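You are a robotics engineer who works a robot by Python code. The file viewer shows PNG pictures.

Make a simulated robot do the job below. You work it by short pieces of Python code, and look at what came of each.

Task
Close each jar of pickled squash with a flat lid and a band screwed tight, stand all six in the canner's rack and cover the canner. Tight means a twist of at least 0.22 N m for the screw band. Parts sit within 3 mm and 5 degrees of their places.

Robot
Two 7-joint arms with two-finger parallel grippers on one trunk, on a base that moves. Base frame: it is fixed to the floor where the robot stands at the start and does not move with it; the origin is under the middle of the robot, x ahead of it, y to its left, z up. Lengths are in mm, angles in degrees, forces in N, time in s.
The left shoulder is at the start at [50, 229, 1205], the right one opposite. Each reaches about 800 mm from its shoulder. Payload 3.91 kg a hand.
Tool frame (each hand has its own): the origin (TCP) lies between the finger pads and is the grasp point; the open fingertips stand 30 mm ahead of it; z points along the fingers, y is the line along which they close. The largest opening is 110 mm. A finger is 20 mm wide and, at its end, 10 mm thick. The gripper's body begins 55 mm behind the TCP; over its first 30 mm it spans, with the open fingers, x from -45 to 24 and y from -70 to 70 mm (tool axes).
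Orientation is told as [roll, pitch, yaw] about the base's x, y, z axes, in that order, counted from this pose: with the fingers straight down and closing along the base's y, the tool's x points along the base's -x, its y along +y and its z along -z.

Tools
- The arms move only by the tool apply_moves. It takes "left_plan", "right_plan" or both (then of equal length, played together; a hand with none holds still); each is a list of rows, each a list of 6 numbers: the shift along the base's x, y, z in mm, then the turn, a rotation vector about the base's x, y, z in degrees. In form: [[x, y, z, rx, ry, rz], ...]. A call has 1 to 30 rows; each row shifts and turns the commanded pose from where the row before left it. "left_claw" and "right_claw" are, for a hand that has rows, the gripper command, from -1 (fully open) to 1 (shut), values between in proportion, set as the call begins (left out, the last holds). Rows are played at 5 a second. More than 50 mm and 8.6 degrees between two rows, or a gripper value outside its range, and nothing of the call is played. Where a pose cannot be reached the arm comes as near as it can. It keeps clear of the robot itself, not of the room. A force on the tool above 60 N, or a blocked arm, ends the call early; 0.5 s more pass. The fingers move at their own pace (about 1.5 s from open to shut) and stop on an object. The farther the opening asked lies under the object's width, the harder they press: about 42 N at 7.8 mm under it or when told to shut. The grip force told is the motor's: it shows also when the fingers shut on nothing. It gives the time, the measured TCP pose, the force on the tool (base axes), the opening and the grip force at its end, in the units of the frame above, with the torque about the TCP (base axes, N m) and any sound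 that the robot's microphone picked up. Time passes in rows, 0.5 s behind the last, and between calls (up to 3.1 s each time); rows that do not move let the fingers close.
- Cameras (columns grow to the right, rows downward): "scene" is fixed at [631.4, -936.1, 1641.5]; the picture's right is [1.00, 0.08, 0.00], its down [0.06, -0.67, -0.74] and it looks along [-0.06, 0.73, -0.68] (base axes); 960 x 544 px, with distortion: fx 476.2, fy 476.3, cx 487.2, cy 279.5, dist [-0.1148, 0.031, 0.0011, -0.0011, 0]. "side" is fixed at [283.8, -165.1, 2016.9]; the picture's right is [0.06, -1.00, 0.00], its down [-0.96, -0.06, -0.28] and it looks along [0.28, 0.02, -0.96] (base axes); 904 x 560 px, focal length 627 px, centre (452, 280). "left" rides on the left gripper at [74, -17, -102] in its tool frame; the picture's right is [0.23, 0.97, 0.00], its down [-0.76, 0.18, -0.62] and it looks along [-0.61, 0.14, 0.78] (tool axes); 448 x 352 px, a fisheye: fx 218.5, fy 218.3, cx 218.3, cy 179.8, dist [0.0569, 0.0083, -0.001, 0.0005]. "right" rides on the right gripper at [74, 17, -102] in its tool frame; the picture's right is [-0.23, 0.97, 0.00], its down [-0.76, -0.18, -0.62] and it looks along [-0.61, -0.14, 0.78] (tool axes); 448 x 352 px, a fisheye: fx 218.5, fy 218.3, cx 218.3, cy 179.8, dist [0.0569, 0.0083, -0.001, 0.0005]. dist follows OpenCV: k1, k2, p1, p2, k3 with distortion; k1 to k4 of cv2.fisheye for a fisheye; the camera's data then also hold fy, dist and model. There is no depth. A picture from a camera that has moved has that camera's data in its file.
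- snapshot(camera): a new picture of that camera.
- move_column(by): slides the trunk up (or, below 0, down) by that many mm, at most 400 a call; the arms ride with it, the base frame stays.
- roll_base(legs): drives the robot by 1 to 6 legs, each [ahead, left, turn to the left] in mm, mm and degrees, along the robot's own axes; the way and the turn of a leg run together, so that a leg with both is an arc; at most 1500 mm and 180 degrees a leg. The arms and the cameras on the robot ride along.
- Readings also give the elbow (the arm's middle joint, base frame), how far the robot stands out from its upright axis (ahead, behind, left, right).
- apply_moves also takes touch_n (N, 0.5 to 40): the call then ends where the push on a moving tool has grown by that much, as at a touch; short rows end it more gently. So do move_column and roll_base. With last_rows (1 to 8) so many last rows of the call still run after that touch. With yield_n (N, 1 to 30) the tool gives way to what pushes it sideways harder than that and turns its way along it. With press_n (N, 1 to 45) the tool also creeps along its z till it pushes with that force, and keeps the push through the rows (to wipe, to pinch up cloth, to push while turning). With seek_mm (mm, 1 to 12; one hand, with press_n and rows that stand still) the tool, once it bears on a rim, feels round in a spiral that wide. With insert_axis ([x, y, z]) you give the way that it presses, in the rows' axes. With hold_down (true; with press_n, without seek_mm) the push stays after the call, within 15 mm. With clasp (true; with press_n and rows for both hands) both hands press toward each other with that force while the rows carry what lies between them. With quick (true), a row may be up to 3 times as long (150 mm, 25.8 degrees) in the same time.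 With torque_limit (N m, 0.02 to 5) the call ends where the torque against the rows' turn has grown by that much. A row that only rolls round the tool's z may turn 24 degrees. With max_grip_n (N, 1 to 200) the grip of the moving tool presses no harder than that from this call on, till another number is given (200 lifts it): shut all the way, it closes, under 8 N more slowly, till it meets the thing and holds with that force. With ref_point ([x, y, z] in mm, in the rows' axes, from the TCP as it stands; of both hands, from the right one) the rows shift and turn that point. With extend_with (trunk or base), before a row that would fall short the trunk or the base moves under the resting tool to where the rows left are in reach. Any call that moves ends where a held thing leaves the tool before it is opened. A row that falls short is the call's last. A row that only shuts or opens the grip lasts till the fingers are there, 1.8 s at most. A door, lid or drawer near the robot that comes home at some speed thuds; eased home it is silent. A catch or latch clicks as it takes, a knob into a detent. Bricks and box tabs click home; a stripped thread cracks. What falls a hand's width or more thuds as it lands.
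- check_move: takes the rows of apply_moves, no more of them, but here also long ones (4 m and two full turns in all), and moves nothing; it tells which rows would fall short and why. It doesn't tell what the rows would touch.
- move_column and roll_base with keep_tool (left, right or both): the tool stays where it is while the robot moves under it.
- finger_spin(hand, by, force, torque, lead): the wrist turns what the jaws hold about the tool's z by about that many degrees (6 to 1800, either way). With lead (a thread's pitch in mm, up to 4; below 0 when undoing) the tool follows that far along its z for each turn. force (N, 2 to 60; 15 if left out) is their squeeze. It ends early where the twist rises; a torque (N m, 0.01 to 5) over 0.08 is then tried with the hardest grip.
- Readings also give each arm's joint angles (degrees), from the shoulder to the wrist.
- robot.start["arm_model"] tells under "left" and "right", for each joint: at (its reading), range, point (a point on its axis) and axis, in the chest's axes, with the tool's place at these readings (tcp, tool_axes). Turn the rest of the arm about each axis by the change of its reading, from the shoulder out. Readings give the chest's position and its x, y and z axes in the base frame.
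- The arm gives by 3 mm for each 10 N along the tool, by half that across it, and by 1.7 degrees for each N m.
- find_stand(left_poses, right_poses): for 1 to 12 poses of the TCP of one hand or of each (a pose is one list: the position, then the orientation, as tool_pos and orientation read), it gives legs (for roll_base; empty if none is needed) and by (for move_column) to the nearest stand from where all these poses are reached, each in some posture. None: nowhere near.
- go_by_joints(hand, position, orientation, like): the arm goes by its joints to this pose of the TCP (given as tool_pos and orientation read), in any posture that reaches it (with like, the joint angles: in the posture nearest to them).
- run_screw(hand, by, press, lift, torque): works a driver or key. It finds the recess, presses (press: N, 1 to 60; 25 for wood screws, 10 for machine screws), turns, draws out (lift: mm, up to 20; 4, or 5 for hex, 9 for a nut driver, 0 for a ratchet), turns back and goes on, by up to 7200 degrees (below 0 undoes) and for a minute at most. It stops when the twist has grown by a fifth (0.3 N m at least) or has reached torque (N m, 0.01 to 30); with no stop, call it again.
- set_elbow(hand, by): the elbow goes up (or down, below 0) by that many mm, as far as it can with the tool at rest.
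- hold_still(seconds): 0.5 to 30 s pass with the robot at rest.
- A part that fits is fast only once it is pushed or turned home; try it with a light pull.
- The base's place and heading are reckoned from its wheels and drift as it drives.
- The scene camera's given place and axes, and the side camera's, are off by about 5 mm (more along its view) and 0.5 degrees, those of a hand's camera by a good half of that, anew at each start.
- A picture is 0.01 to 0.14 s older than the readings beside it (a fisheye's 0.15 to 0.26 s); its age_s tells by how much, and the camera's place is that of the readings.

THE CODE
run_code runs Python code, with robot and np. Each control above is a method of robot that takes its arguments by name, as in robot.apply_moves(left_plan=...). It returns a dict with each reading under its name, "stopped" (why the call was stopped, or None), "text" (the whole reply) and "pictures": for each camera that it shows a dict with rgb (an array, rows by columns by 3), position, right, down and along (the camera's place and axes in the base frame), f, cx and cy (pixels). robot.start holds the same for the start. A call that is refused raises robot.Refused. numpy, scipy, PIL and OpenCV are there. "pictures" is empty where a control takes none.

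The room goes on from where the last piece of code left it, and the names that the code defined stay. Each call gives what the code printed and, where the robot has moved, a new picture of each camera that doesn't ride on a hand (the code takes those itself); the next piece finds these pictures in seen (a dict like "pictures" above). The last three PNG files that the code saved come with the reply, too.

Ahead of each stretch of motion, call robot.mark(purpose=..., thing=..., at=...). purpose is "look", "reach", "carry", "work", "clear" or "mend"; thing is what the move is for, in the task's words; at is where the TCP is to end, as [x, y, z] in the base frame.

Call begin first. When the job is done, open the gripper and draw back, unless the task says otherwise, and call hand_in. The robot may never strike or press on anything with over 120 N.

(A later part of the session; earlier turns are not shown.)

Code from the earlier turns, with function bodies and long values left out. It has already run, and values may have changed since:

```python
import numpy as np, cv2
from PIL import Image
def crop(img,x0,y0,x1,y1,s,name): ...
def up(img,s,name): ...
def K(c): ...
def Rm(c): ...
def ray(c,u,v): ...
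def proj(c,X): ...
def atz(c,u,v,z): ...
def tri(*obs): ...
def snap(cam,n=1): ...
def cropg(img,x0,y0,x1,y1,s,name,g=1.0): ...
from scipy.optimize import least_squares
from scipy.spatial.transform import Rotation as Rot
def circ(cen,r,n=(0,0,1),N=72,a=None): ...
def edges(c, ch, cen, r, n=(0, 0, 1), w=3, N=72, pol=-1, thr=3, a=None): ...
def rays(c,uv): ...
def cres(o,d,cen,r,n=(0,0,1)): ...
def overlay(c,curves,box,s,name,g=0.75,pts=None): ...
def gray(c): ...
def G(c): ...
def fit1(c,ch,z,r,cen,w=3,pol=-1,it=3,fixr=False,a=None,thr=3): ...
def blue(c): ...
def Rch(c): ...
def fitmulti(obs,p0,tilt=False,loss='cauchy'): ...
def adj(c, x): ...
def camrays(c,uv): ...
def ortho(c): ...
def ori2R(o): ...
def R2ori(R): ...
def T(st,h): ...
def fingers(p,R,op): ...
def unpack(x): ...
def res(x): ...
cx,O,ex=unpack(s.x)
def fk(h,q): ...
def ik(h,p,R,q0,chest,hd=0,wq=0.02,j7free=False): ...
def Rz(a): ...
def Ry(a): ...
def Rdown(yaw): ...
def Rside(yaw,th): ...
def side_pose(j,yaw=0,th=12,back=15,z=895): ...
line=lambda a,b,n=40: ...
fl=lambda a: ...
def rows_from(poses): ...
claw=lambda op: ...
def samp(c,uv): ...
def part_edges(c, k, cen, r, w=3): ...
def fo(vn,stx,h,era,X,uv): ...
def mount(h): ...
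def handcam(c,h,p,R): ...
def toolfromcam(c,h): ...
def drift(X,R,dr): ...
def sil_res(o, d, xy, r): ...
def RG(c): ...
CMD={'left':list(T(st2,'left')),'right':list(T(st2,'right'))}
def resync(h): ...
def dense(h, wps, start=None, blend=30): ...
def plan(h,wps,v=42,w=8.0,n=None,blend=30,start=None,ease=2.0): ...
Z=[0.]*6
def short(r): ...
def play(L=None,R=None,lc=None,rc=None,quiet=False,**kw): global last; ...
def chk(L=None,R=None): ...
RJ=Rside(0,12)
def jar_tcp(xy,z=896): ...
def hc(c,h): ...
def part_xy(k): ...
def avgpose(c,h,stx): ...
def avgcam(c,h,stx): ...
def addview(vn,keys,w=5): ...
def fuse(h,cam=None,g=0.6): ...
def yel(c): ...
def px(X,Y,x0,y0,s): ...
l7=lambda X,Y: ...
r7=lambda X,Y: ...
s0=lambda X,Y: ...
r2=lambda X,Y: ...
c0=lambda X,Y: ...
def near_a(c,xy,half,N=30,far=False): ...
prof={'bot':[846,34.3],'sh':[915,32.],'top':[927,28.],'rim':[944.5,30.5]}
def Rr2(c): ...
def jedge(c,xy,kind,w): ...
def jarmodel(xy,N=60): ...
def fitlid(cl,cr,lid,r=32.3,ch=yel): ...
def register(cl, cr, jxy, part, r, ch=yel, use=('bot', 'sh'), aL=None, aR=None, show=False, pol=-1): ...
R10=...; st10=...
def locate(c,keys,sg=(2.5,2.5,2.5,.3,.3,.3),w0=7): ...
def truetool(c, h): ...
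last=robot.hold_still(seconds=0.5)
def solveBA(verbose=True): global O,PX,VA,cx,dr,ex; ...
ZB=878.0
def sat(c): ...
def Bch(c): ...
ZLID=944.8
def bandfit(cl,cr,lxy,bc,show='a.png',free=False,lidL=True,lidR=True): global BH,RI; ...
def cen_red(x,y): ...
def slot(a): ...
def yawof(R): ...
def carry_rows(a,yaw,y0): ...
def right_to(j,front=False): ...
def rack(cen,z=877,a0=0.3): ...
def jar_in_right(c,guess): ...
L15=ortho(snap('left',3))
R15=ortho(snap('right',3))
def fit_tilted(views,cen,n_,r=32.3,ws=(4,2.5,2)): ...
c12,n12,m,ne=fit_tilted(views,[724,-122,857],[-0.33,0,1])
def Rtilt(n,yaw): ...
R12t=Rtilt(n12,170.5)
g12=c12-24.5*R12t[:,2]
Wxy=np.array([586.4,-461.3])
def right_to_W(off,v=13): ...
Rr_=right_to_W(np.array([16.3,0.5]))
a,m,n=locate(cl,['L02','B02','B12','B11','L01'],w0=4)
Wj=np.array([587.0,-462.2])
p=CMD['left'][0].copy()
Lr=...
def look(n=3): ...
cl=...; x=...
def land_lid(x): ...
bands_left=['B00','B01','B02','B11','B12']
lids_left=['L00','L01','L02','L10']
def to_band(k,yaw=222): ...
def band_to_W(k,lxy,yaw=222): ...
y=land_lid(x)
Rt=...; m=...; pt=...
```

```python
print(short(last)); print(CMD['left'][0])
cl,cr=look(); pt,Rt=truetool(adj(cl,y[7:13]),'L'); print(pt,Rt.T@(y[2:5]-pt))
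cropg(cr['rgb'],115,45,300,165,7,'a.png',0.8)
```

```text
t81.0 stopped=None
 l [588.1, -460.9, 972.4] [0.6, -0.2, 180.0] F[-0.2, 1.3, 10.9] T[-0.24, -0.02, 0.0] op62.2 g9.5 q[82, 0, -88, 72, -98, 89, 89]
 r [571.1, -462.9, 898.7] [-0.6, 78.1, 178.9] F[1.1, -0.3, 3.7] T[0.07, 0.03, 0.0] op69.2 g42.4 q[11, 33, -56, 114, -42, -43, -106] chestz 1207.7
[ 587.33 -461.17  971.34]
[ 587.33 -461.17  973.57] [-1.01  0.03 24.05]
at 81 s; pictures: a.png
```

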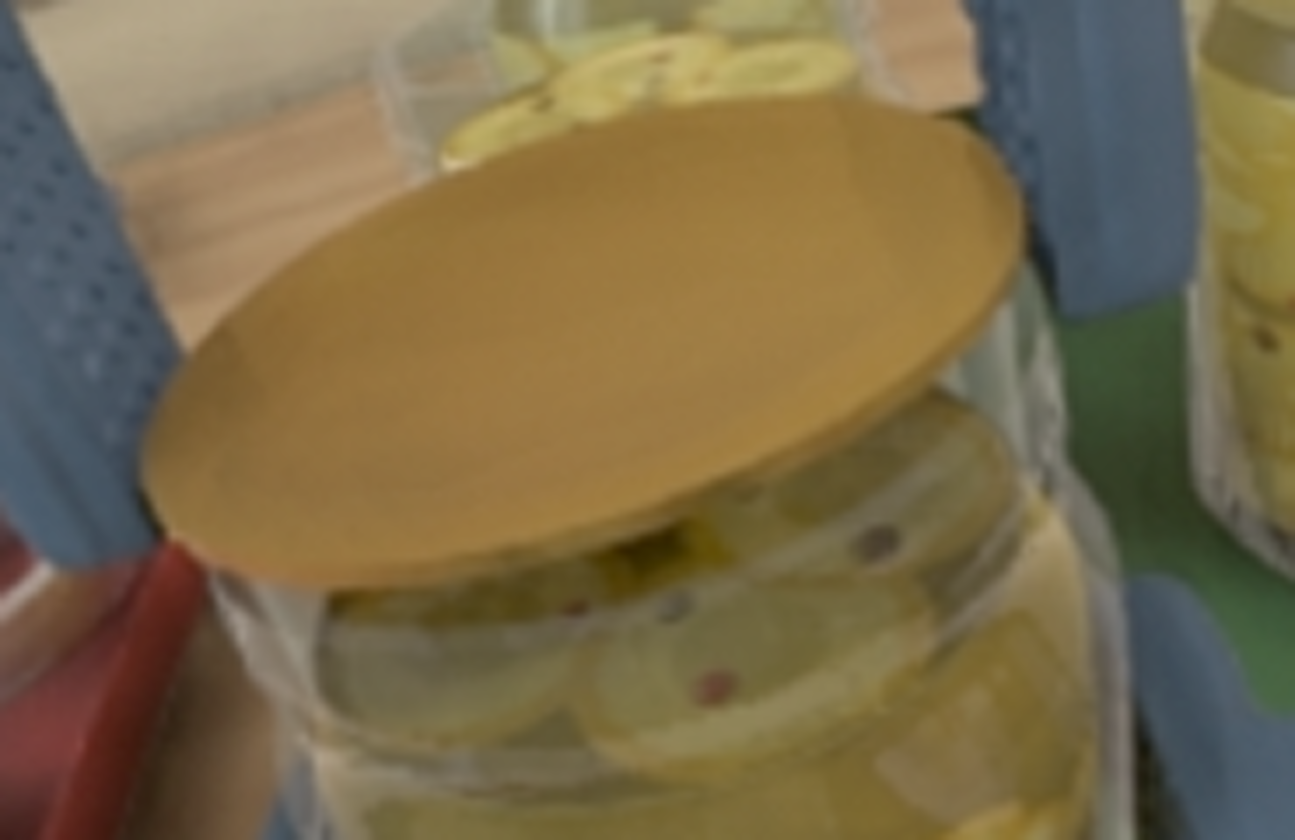

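```python
robot.mark(purpose='mend',thing='flat lid, fingertip on the rim',at=fl([587.3,-462,969]))
play([[0,-0.2,4.5,0,0,0],[0,-0.7,0.3,0,0,0],[0,0,-2.0,0,0,0],[0,0,-1.6,0,0,0],[0,0,-1.2,0,0,0],Z,Z])
cl,cr=look(); y=register(cl,cr,y[:2],[*y[:2],946],32.3,use=('bot',),show='a.png')
```

```text
t82.5 stopped=None
 l [588.9, -461.3, 973.8] [0.7, -0.2, 180.0] F[-0.9, 1.6, 9.9] T[-0.21, -0.04, -0.03] op62.2 g9.3 q[82, 0, -88, 72, -98, 89, 89]
 r [571.1, -463.0, 898.8] [-0.7, 78.1, 178.8] F[1.5, -0.5, 3.6] T[0.06, -0.01, 0.01] op69.2 g41.5 q[11, 33, -56, 114, -42, -43, -106] chestz 1207.7
jar [ 586.3 -462.1] part [ 586.6 -462.   949.7] tilt [0.4 1.1] off [0.27 0.12] res 0.27 [30, 18, 100, 74]
at 83 s; pictures: scene, side, a.png
```

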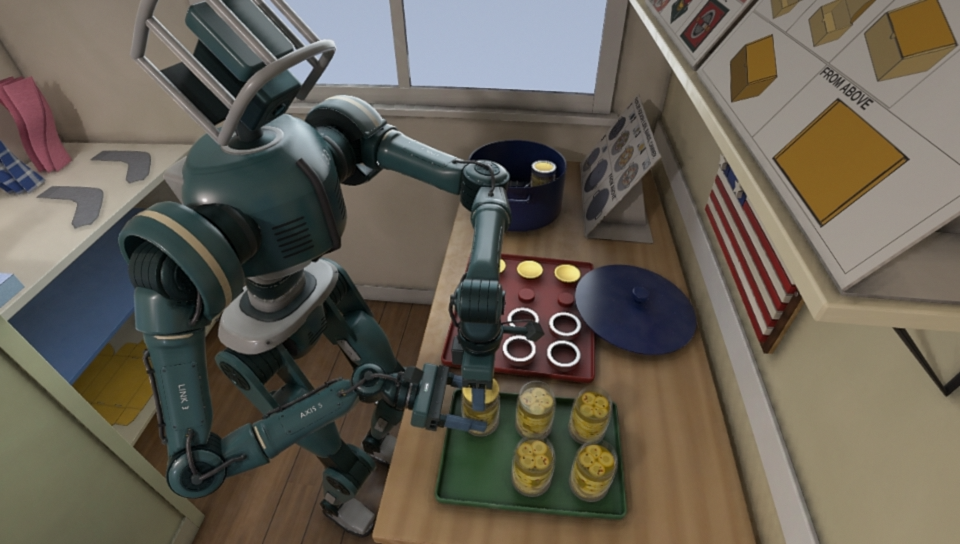

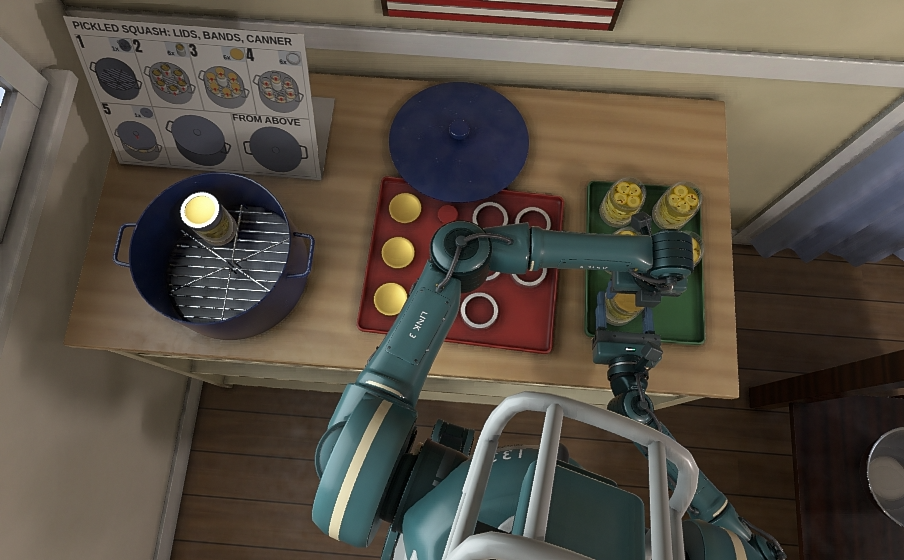

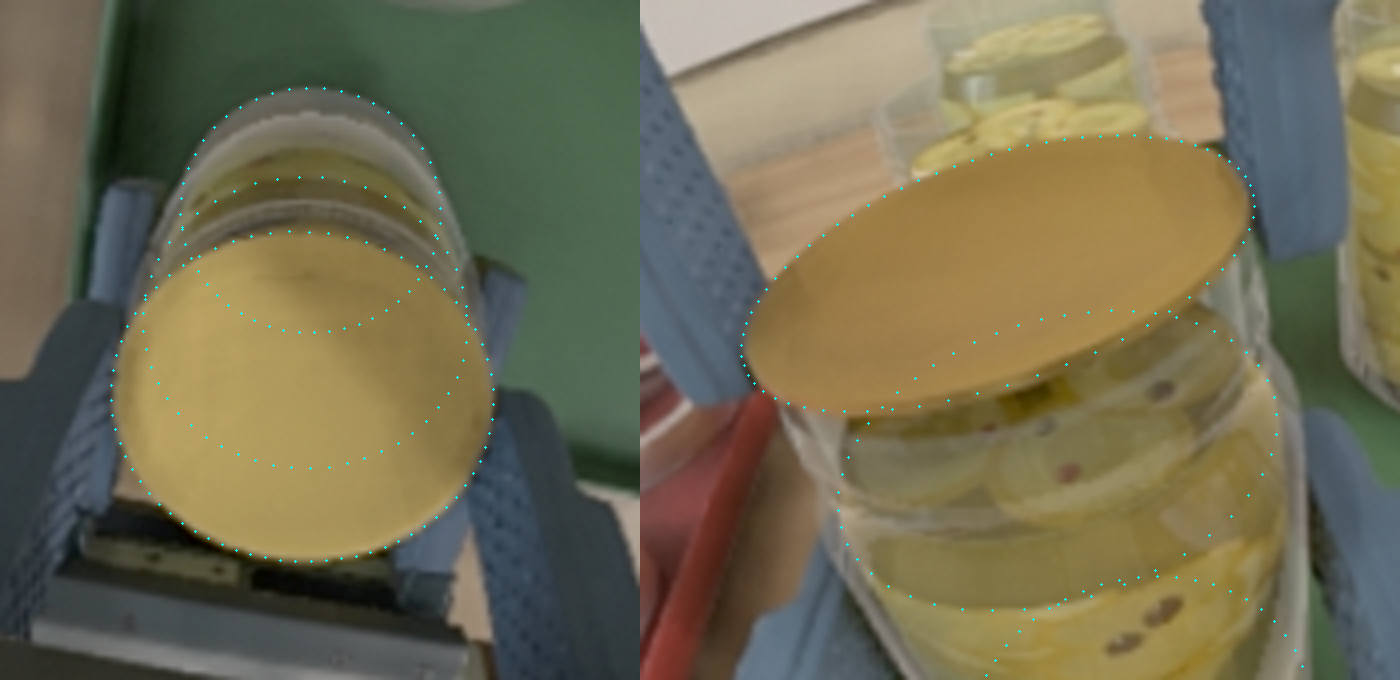

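```python
play([[0,0,3.4,0,0,0]],quiet=True)
pt,Rt=truetool(adj(cl,y[7:13]),'L'); CMD['left'][0]=np.array([pt[0],pt[1]-0.3,973.0])
m=to_band('B00')
cl,cr=look()
def lid_on_jar(cr,guess,show='a.png'):
    xy,off,m=jar_in_right(cr,guess); cen=np.r_[xy,ZLID]; n_=np.array([0,0,1.])
    for w in (6,3,2):
        e=edges(cr,yel(cr),cen,32.3,n_,w=w,N=100,thr=5); d=rays(cr,e)
        s=least_squares(lambda p:np.r_[cres(cr['position'],d,p[:3],32.3,(p[3],p[4],1))/0.6,p[3:]/0.1],np.r_[cen,n_[:2]],loss='cauchy'); cen=s.x[:3]; n_=np.array([s.x[3],s.x[4],1])
    print('jar',xy.round(1),'lid off',(cen[:2]-xy).round(2),'z',cen[2].round(1),'tilt',np.degrees(n_[:2]).round(1))
    if show: overlay(cr,[circ(cen,32.3,n_,N=70),circ([*xy,prof['sh'][0]],prof['sh'][1],N=50)],(110,25,300,195),5,show,0.8)
    return xy,cen,n_
lid_on_jar(hc(avgcam(R10,'R',st10),'R'),Wxy,None)
jxy,lc_,ln_=lid_on_jar(cr,y[:2])
```

```text
t87.2 stopped=None
 l [563.3, -199.3, 907.5] [0.3, -0.4, -138.1] F[0.0, -0.2, -0.6] T[-0.02, -0.02, 0.01] op82.2 g0.1 q[70, 49, -90, 120, -108, 84, 131]
 r [571.0, -462.9, 898.8] [-0.3, 78.0, 179.3] F[-1.7, 0.3, 3.7] T[-0.01, 0.04, 0.01] op69.2 g41.6 q[11, 33, -56, 114, -43, -43, -106] chestz 1206.9
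true-cmd [-0.59  0.02 -0.48] 0.1 [('B00', 37), ('B01', 37), ('B02', 11), ('B11', 37), ('B12', 17), ('L10', 54)]
jar [ 586.3 -461.4] lid off [ 1.35 -0.12] z 944.3 tilt [-0.7 -0.1]
jar [ 586.7 -462. ] lid off [ 1.03 -0.09] z 944.6 tilt [-0.6  0.2]
at 87 s; pictures: scene, side, b.png, a.png
```

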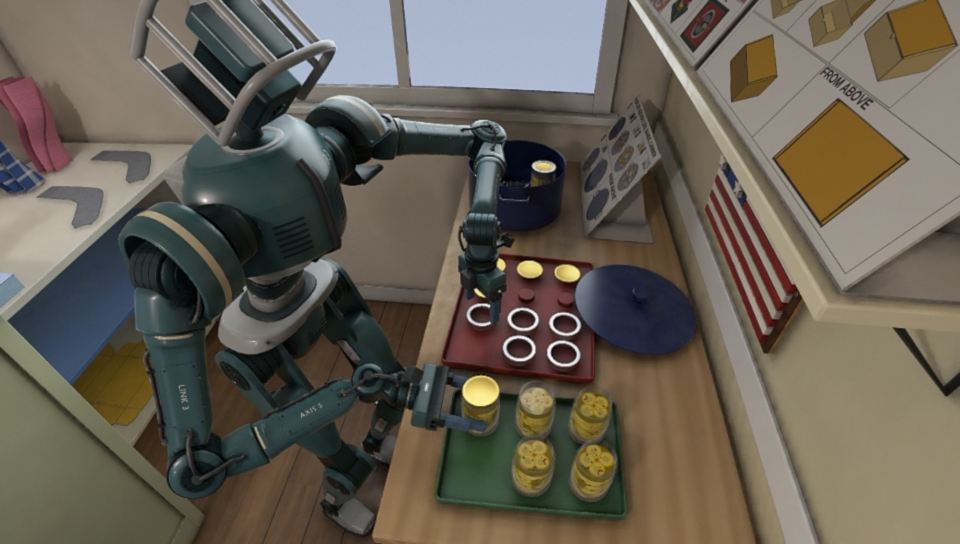

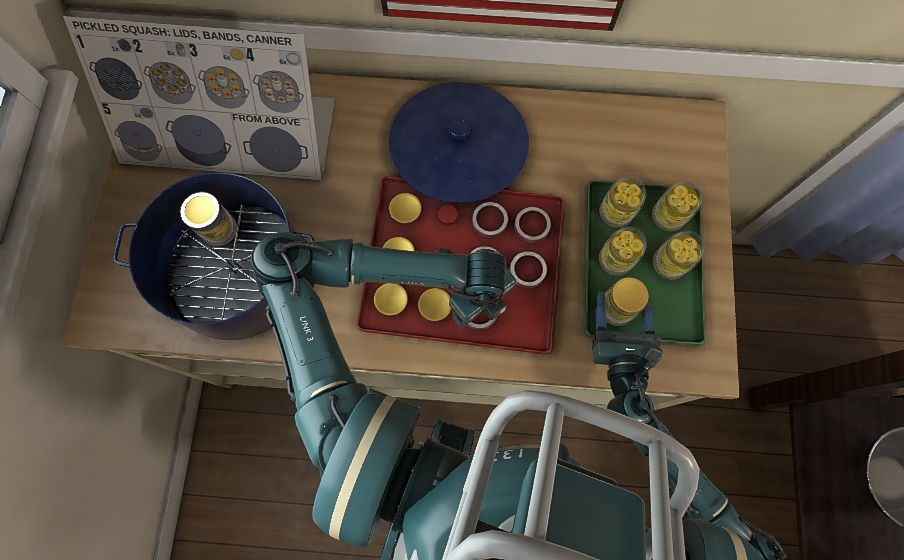

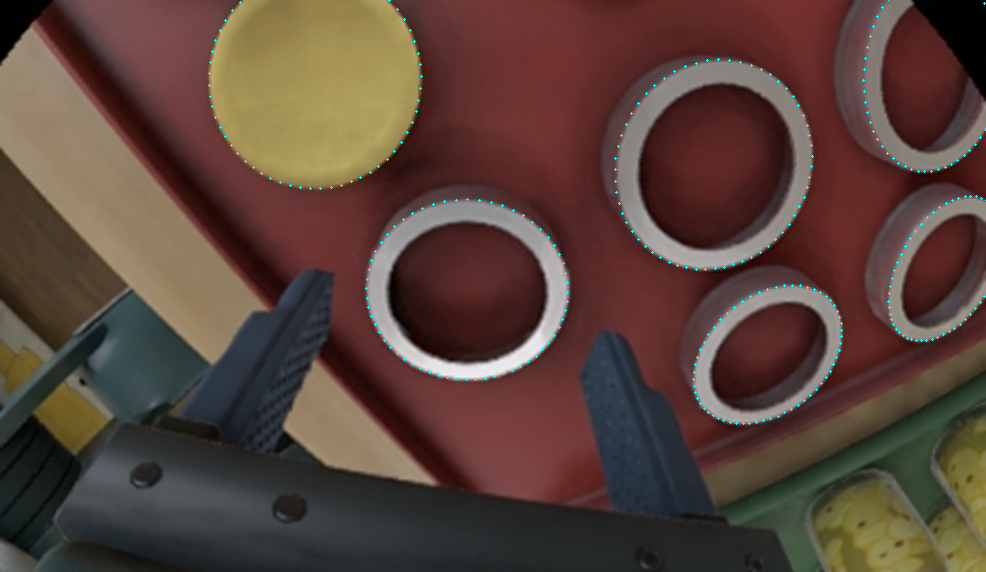

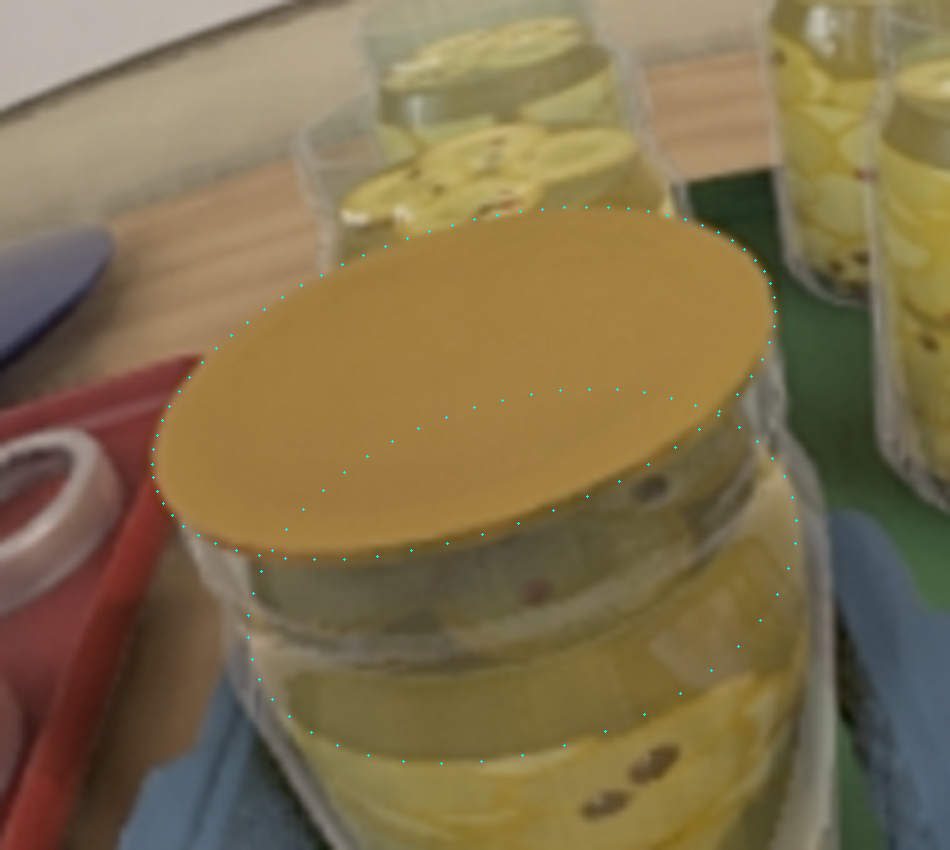

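```python
xb,pt,Rt=band_to_W('B00',np.array([586.5,-462.0]))
```

```text
t90.1 stopped=None
 l [563.0, -200.3, 878.2] [0.0, 0.6, -137.7] F[-0.1, -0.1, 0.5] T[0.03, 0.0, -0.02] op69.4 g12.3 q[69, 48, -93, 118, -112, 81, 132]
 r [571.0, -462.9, 898.8] [-0.2, 78.0, 179.4] F[0.0, 0.2, 2.9] T[-0.04, 0.0, 0.01] op69.2 g41.9 q[12, 33, -56, 114, -42, -44, -106] chestz 1204.4
t92.9 stopped=None
 l [586.1, -463.2, 984.3] [-0.1, 0.4, -104.9] F[-0.1, 0.1, -0.4] T[0.02, -0.01, 0.04] op69.0 g12.4 q[82, -1, -84, 72, -100, 93, 164]
 r [571.0, -462.8, 898.8] [-0.2, 78.0, 179.3] F[0.8, 0.6, 3.0] T[0.0, -0.01, -0.02] op69.2 g42.0 q[12, 33, -56, 114, -42, -44, -106] chestz 1204.3
lid [ 585.2 -466. ] band [ 585.7 -459.   965.8] tilt [ 3.6 -0.1] off [0.53 7.03] h,ri [15.7 27.8] res 0.73 [('in', 28), ('lid', 32), ('low', 22), ('top', 10), ('sh', 20)]
 band in tool [ 3.4 -1.3 20.4] tool [ 586.  -462.8  986.1]
at 93 s; pictures: scene, side, c.png
```

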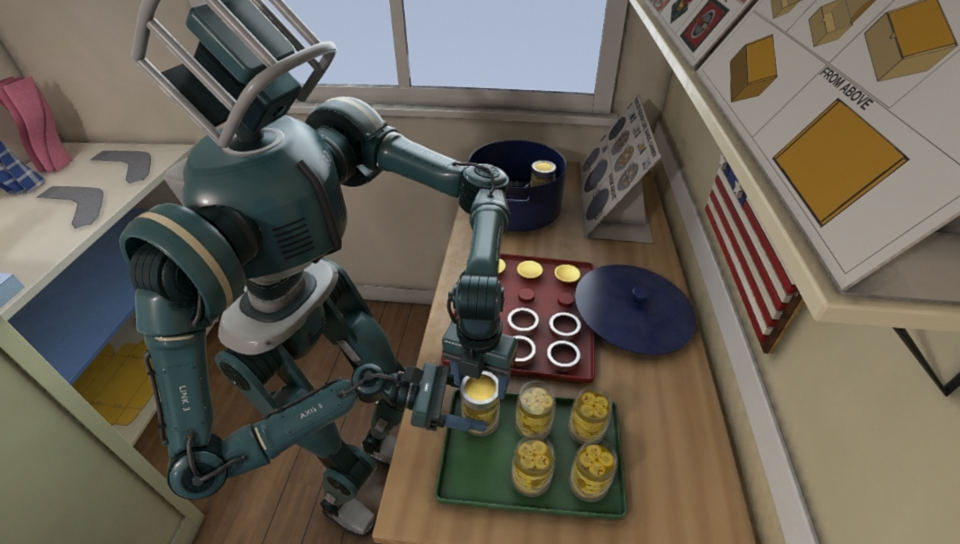

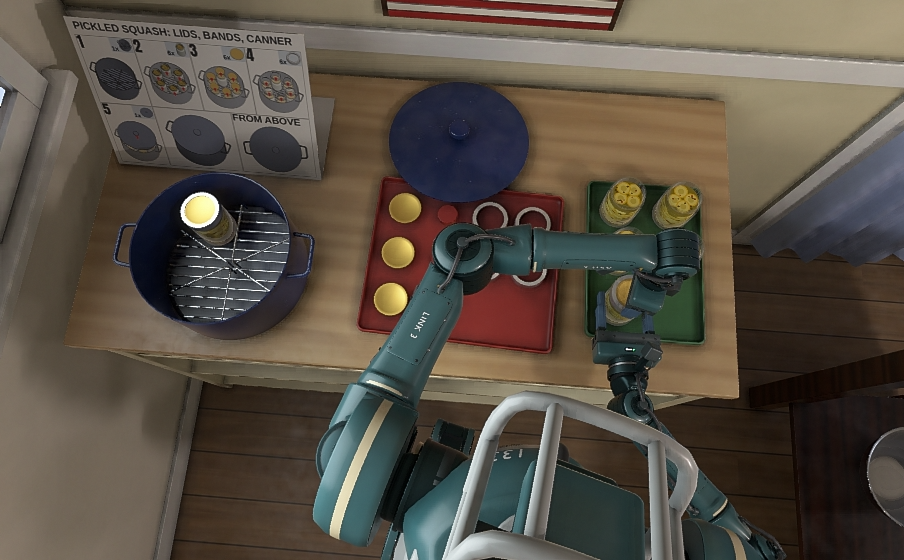

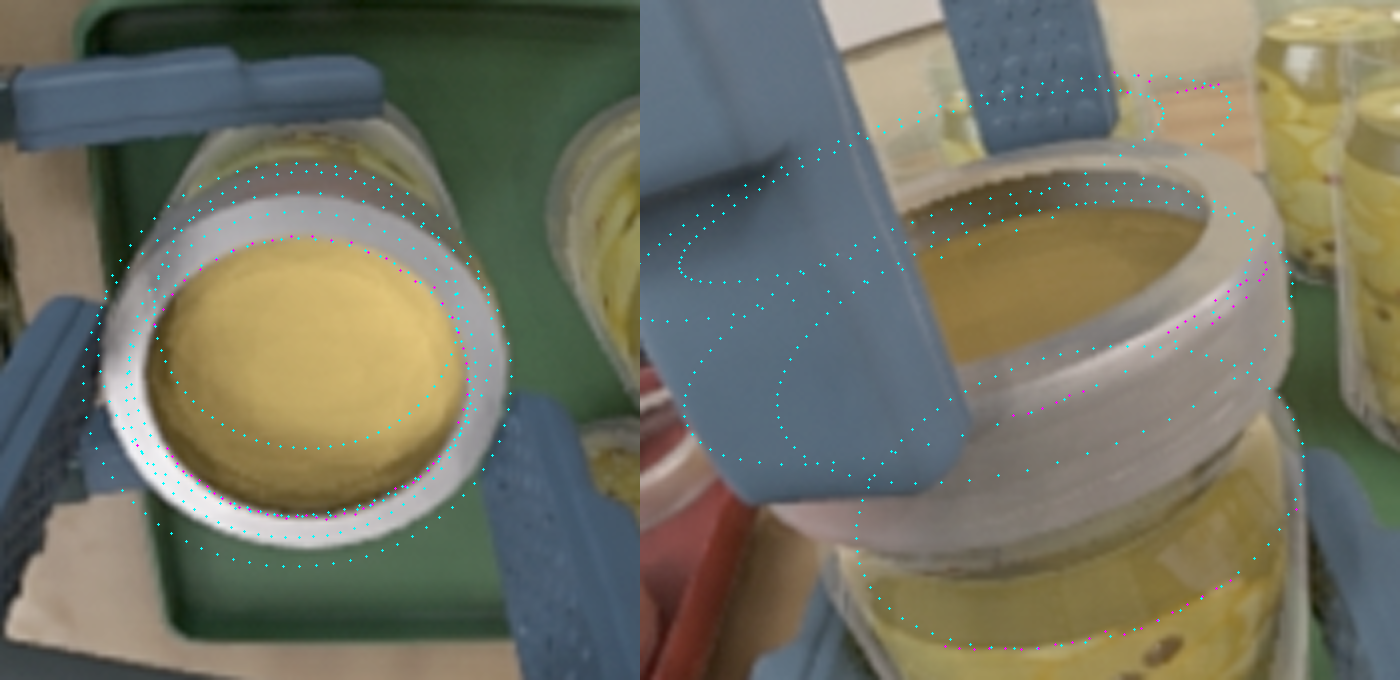

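```python
cl,cr=look(); print(last['text'])
xb,pt,Rt=bandfit(cl,cr,np.array([586.6,-462.0]),[586.3,-462.3,954],show='c.png',lidL=False,lidR=False)
up(cr['rgb'],2.8,'a.png'); cropg(snap('scene',4)['rgb'],430,330,540,440,9,'b.png',0.8)
```

```text
time: 92.9
left_tool_pos: [586.1, -463.2, 984.3]
left_orientation: [-0.1, 0.4, -104.9]
left_contact_force: [-0.1, 0.1, -0.4]
left_mean force: [0.18, -0.08, -0.35]
left_torque: [0.02, -0.01, 0.04]
left_opening: 69.0
left_grasp_force: 12.4
left_joint angles: [82.0, -0.7, -84.5, 71.5, -99.5, 93.1, 164.4]
left_elbow: [561.8, -163.4, 1165.1]
right_tool_pos: [571.0, -462.8, 898.8]
right_orientation: [-0.2, 78.0, 179.3]
right_contact_force: [0.8, 0.6, 3.0]
right_mean force: [0.02, -0.66, 3.11]
right_torque: [0.0, -0.01, -0.02]
right_opening: 69.2
right_grasp_force: 42.0
right_joint angles: [11.5, 32.8, -55.6, 114.2, -42.1, -43.7, -106.4]
right_elbow: [153.4, -650.6, 942.2]
left joints allow a turn about the tool's z of: [330.0, -10.0]
trunk travel left (down, up): [-427.0, 76.0]
robot x, y, heading: [160.8, -248.5, -17.6]
stands out: [527.0, 295.0, 295.0, 453.0]
chest position: [161.0, -251.3, 1204.3]
chest axes: [[0.9525, -0.3045, 0.0002], [0.3045, 0.9525, 0.0], [-0.0002, 0.0001, 1.0]]
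lid [ 586.7 -462.4] band [ 585.8 -462.3  955.3] tilt [ 0.6 -0.1] off [-0.92  0.08] h,ri [15.7 27.8] res 0.22 [('top', 50), ('in', 60), ('low', 30), ('top', 13), ('sh', 23)]
 band in tool [ 0.7 -0.  29.6] tool [ 585.6 -463.2  984.9]
at 93 s; pictures: c.png, a.png, b.png
```

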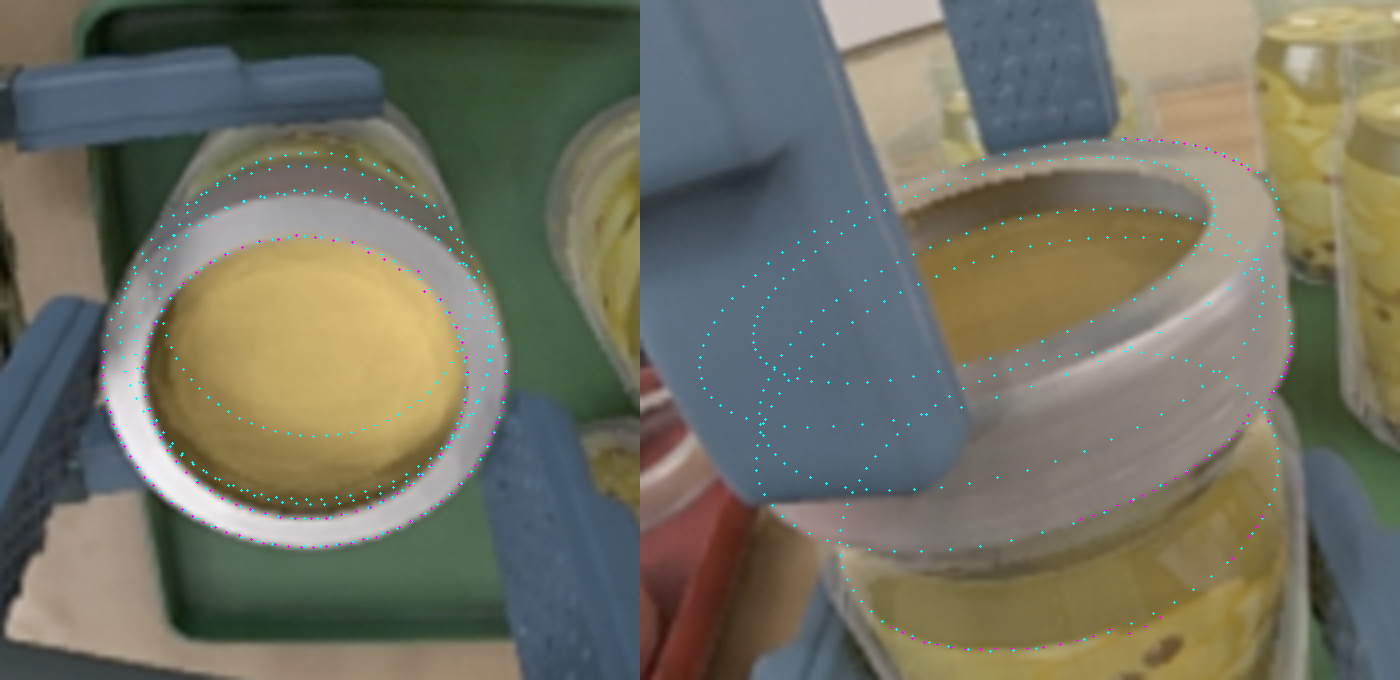

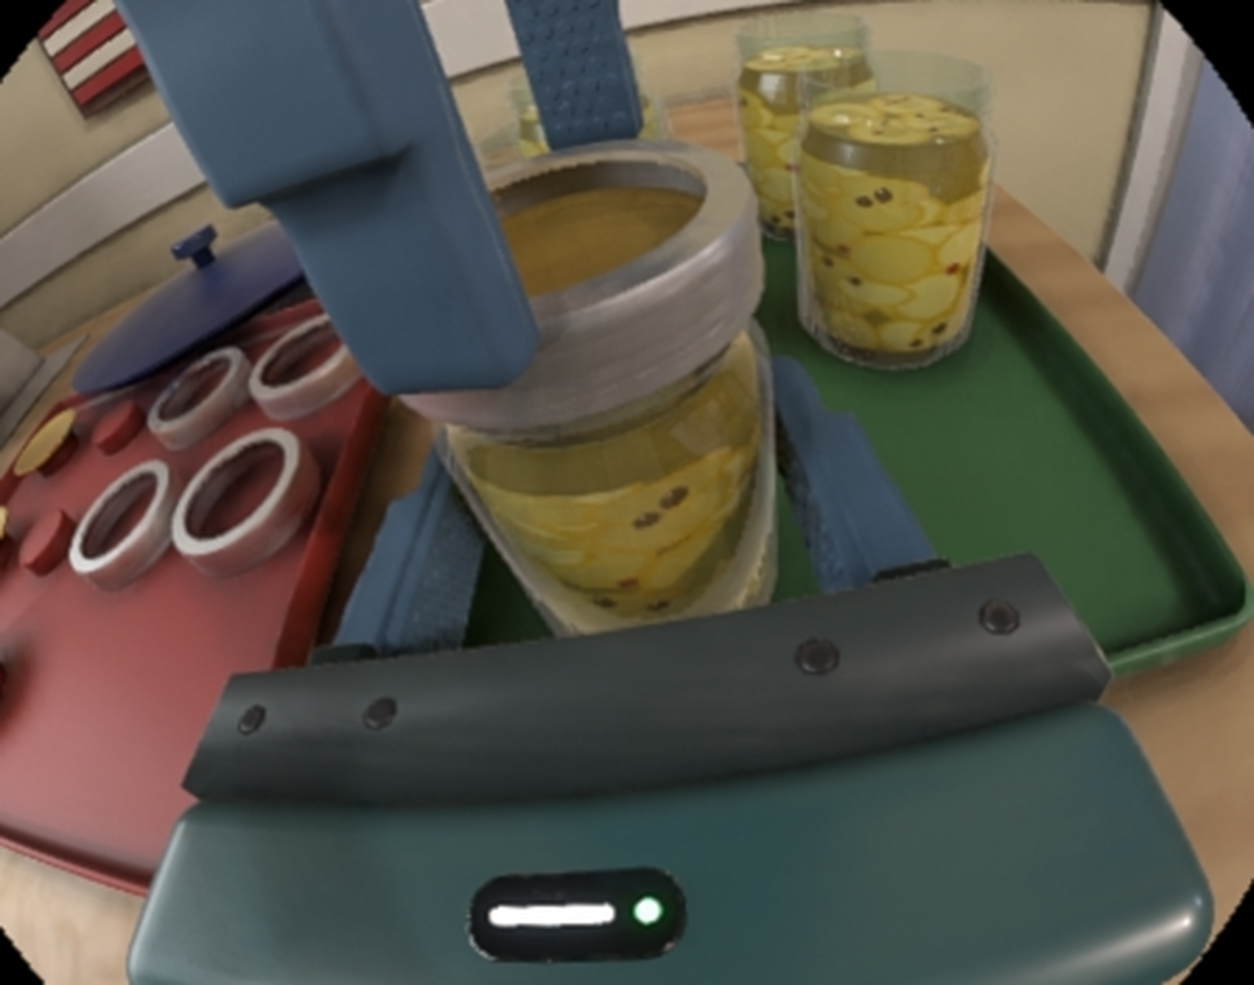

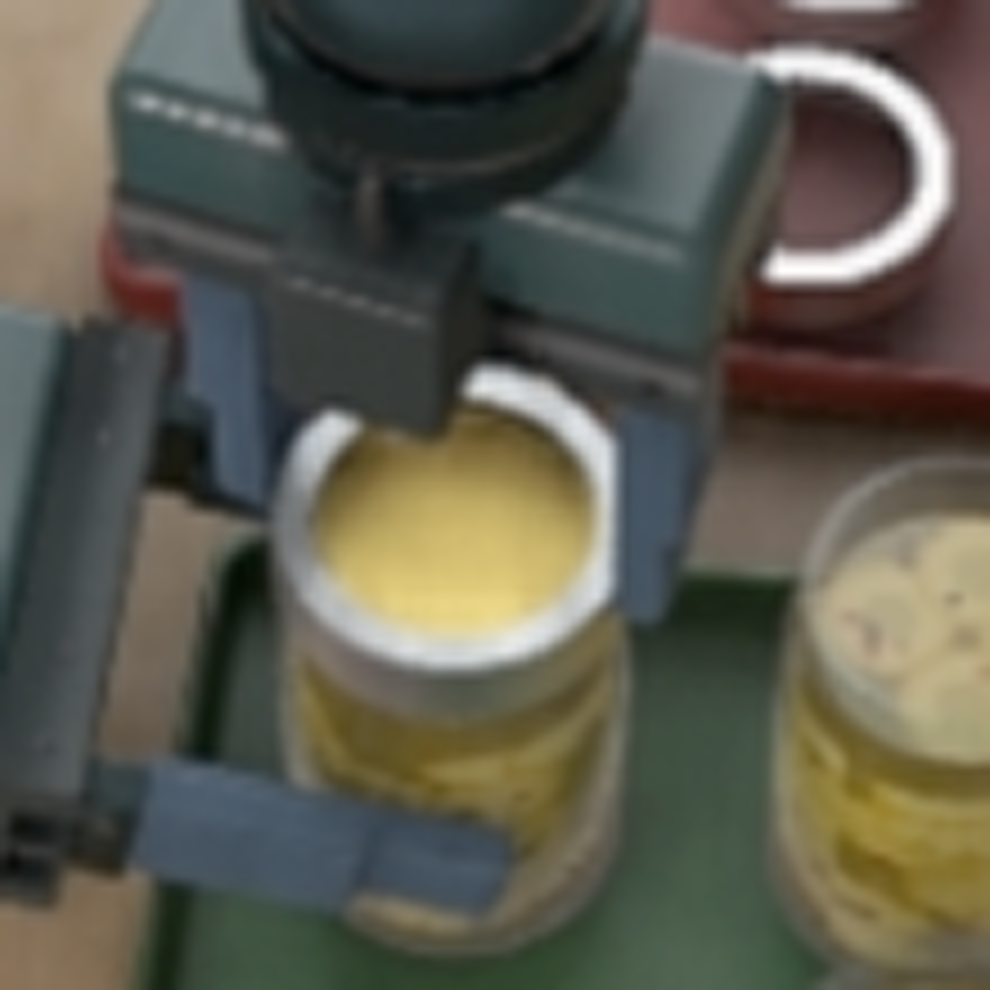

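```python
CMD['left'][0]=pt.copy()
robot.mark(purpose='mend',thing='band held only at the fingertips',at=fl([586.6,-462.3,969]))
play([[0.7,0,-1.5,0,0,0],[0,0,-1.7,0,0,0],[0,0,-1.3,0,0,0],Z])
cl,cr=look(); xb,pt,Rt=bandfit(cl,cr,np.array([586.6,-462.3]),[586.5,-462.3,951],show='c.png',lidL=False,lidR=False)
```

```text
t93.8 stopped=None
 l [586.8, -462.6, 980.4] [-0.1, 0.2, -104.9] F[-1.4, -0.2, 3.5] T[-0.03, 0.0, 0.05] op69.0 g12.8 q[82, -1, -85, 71, -100, 93, 164]
 r [571.1, -462.8, 898.8] [-0.4, 78.1, 179.2] F[1.0, -0.9, 2.2] T[0.02, -0.07, 0.04] op69.2 g41.6 q[12, 33, -56, 114, -42, -44, -106] chestz 1204.3
lid [ 586.7 -462.4] band [ 585.8 -462.7  952.3] tilt [0.4 0.1] off [-0.93 -0.33] h,ri [15.7 27.8] res 0.23 [('top', 50), ('in', 60), ('low', 29), ('top', 12), ('sh', 26)]
 band in tool [ 0.4 -0.  29.2] tool [ 585.7 -463.2  981.5]
at 94 s; pictures: scene, side, c.png
```

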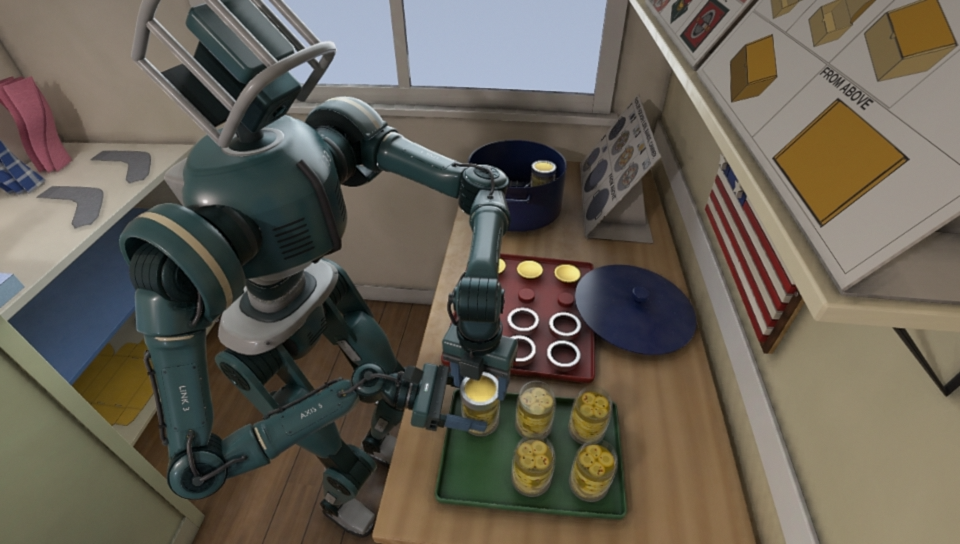

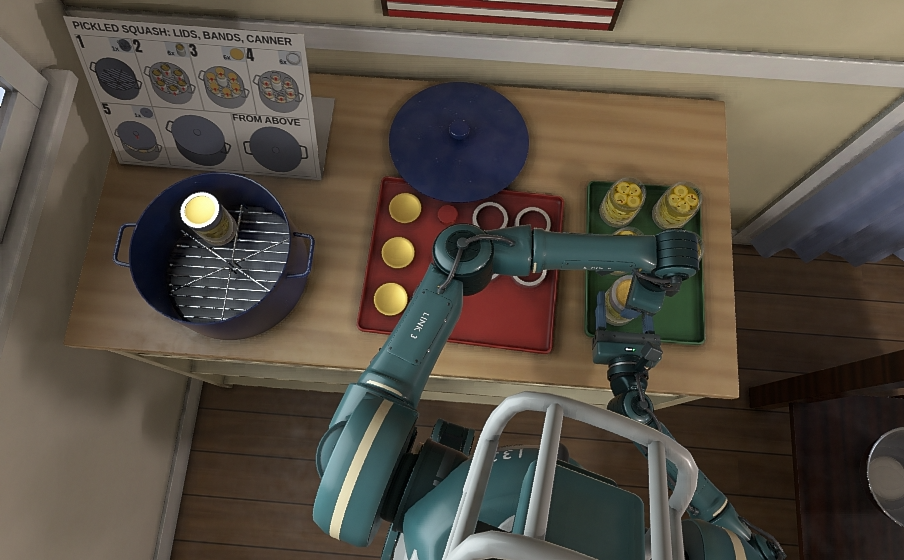

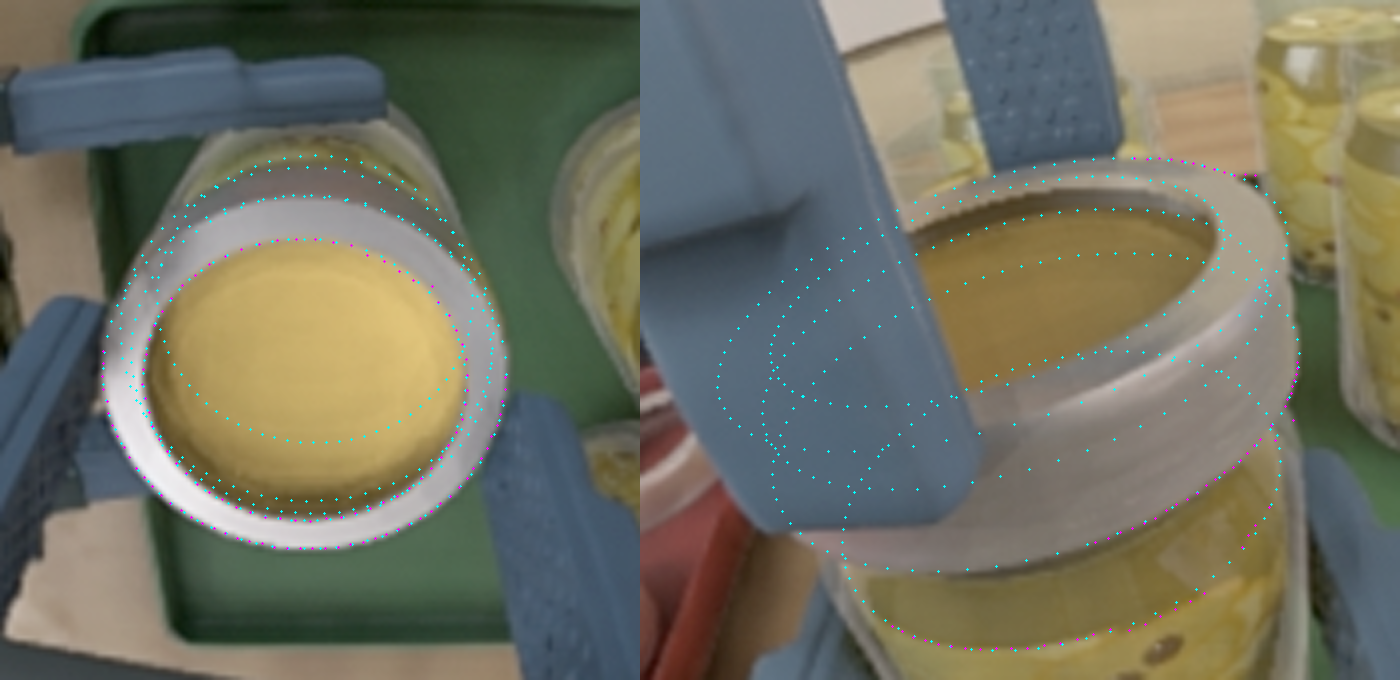

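```python
play([Z,[0,0,-5,0,0,0],[0,0,-5,0,0,0]],lc=claw(80),quiet=True)
play([Z],lc=1.0,max_grip_n=200)
robot.mark(purpose='work',thing='screw band, clockwise',at=fl([586.4,-462.4,966]))
def stroke1():
    j7=last['left_joint angles'][6]; tot=min(328,j7+164)
    w=np.array([.4,.8]+[1]*13+[.8,.5]); w=w/w.sum()*tot
    return play([[0,0,0,0,0,float(-a)] for a in w],press_n=5,torque_limit=0.2)
r=stroke1()
cl,cr=look(2); a=overlay(cl,[],(135,50,295,220),4,None,0.7); b=overlay(cr,[],(110,15,300,185),4,None,0.7); Image.fromarray(np.hstack([a,b])).save('a.png')
```

```text
t96.1 stopped=None
 l [586.1, -462.0, 969.4] [-0.1, 0.4, -105.0] F[-2.6, -0.5, -0.2] T[-0.04, 0.25, -0.03] op68.9 g41.9 q[81, -1, -85, 71, -100, 92, 164]
 r [571.3, -462.8, 898.7] [-0.3, 78.1, 179.3] F[1.7, 0.3, 3.1] T[0.03, -0.15, 0.04] op69.2 g41.7 q[12, 33, -56, 114, -42, -44, -106] chestz 1204.3
t100.1 stopped=None
 l [587.0, -462.1, 965.9] [-0.2, 0.4, -72.8] F[-2.2, 0.1, 3.5] T[0.04, -0.02, 0.03] op68.8 g41.8 q[86, -1, -94, 70, -92, 85, -164]
 r [571.6, -463.0, 898.7] [-0.2, 78.1, 179.3] F[2.4, -0.8, 2.3] T[0.0, 0.02, -0.05] op69.2 g42.0 q[12, 33, -56, 114, -42, -44, -106] chestz 1204.2
at 100 s; pictures: scene, side, a.png
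```

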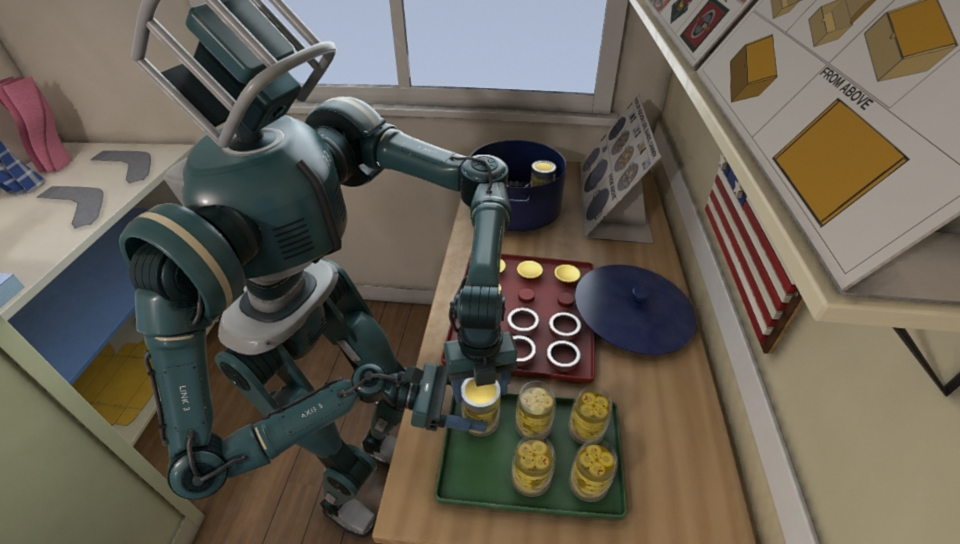

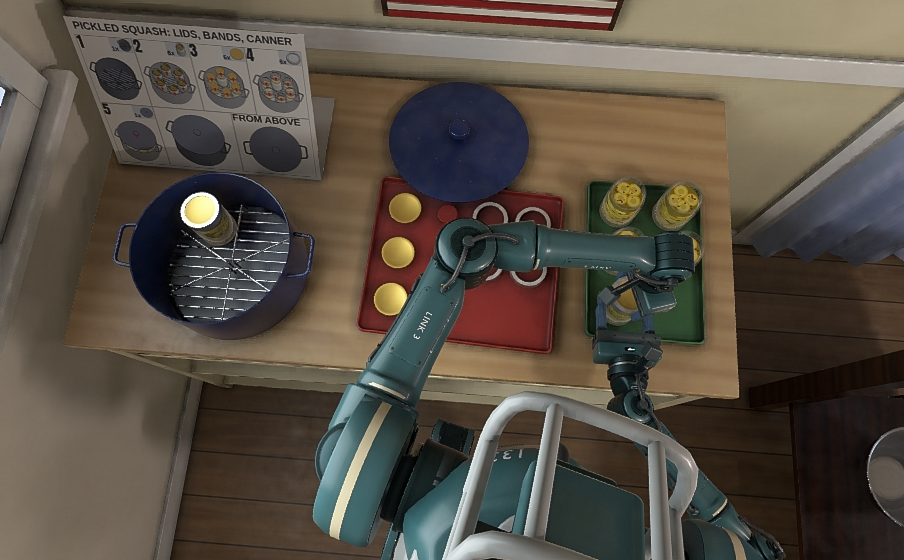

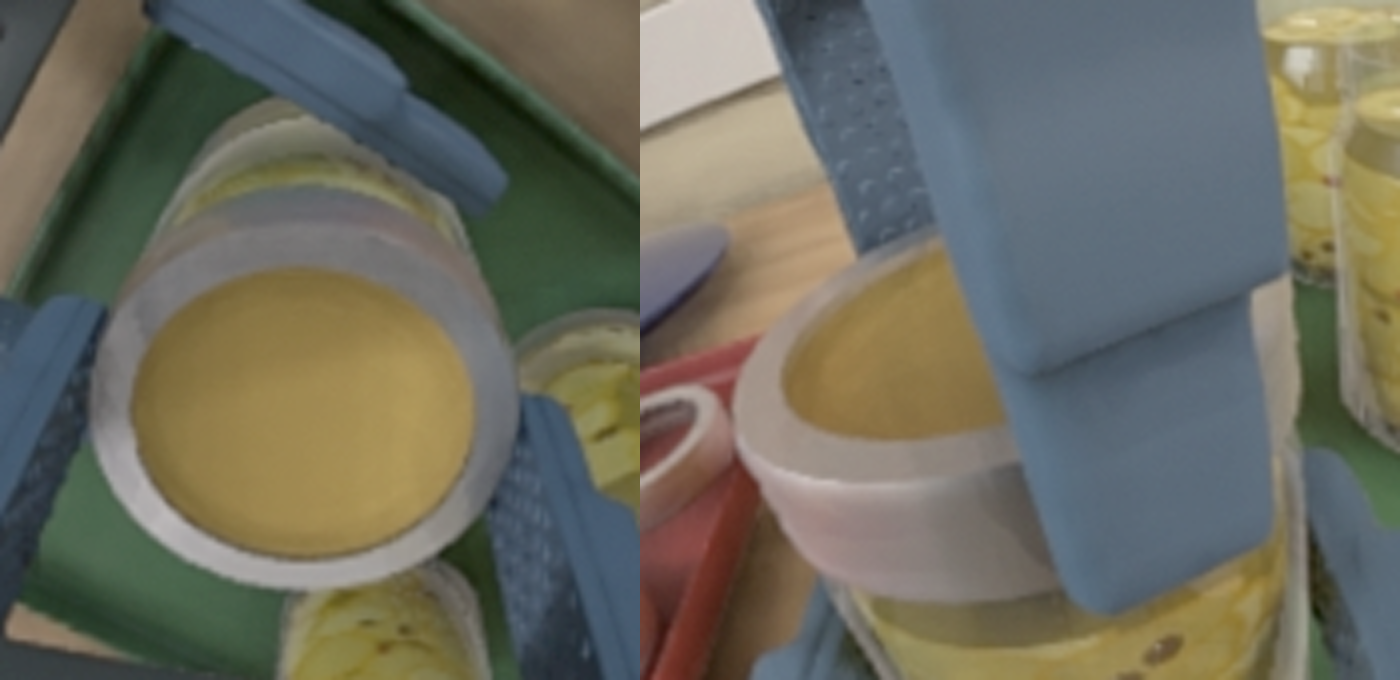

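```python
def stroke2(fast=21):
    play([Z]+[[0,0,0,0,0,24.]]*4,lc=claw(80),quiet=True)
    play([Z],lc=1.0,quiet=True); y0=last['left_orientation'][2]
    r=play([[0,0,0,0,0,-fast/3.]]*3+[[0,0,0,0,0,-2.5]]*27,torque_limit=0.3)
    print('turned',(y0-last['left_orientation'][2])%360)
    return r
r=stroke2()
```

```text
t106.0 stopped=stopped in row 11 (left hand): the torque grew by the amount asked; the commanded pose is now the measured one
 l [586.3, -462.8, 963.1] [0.3, 0.4, -14.7] F[0.0, 1.0, 0.7] T[0.03, 0.1, -0.23] op69.9 g42.3 q[86, -1, -94, 70, -93, 85, -105]
 r [571.0, -463.2, 898.7] [-0.2, 78.2, 179.3] F[0.1, -1.4, -1.2] T[0.02, -0.08, 0.19] op69.2 g42.1 q[11, 33, -56, 114, -42, -44, -106] chestz 1204.2
  ! stopped in row 11 (left hand): the torque grew by the amount asked; the commanded pose is now the measured one
turned 38.099999999999994
at 106 s; pictures: scene, side
```

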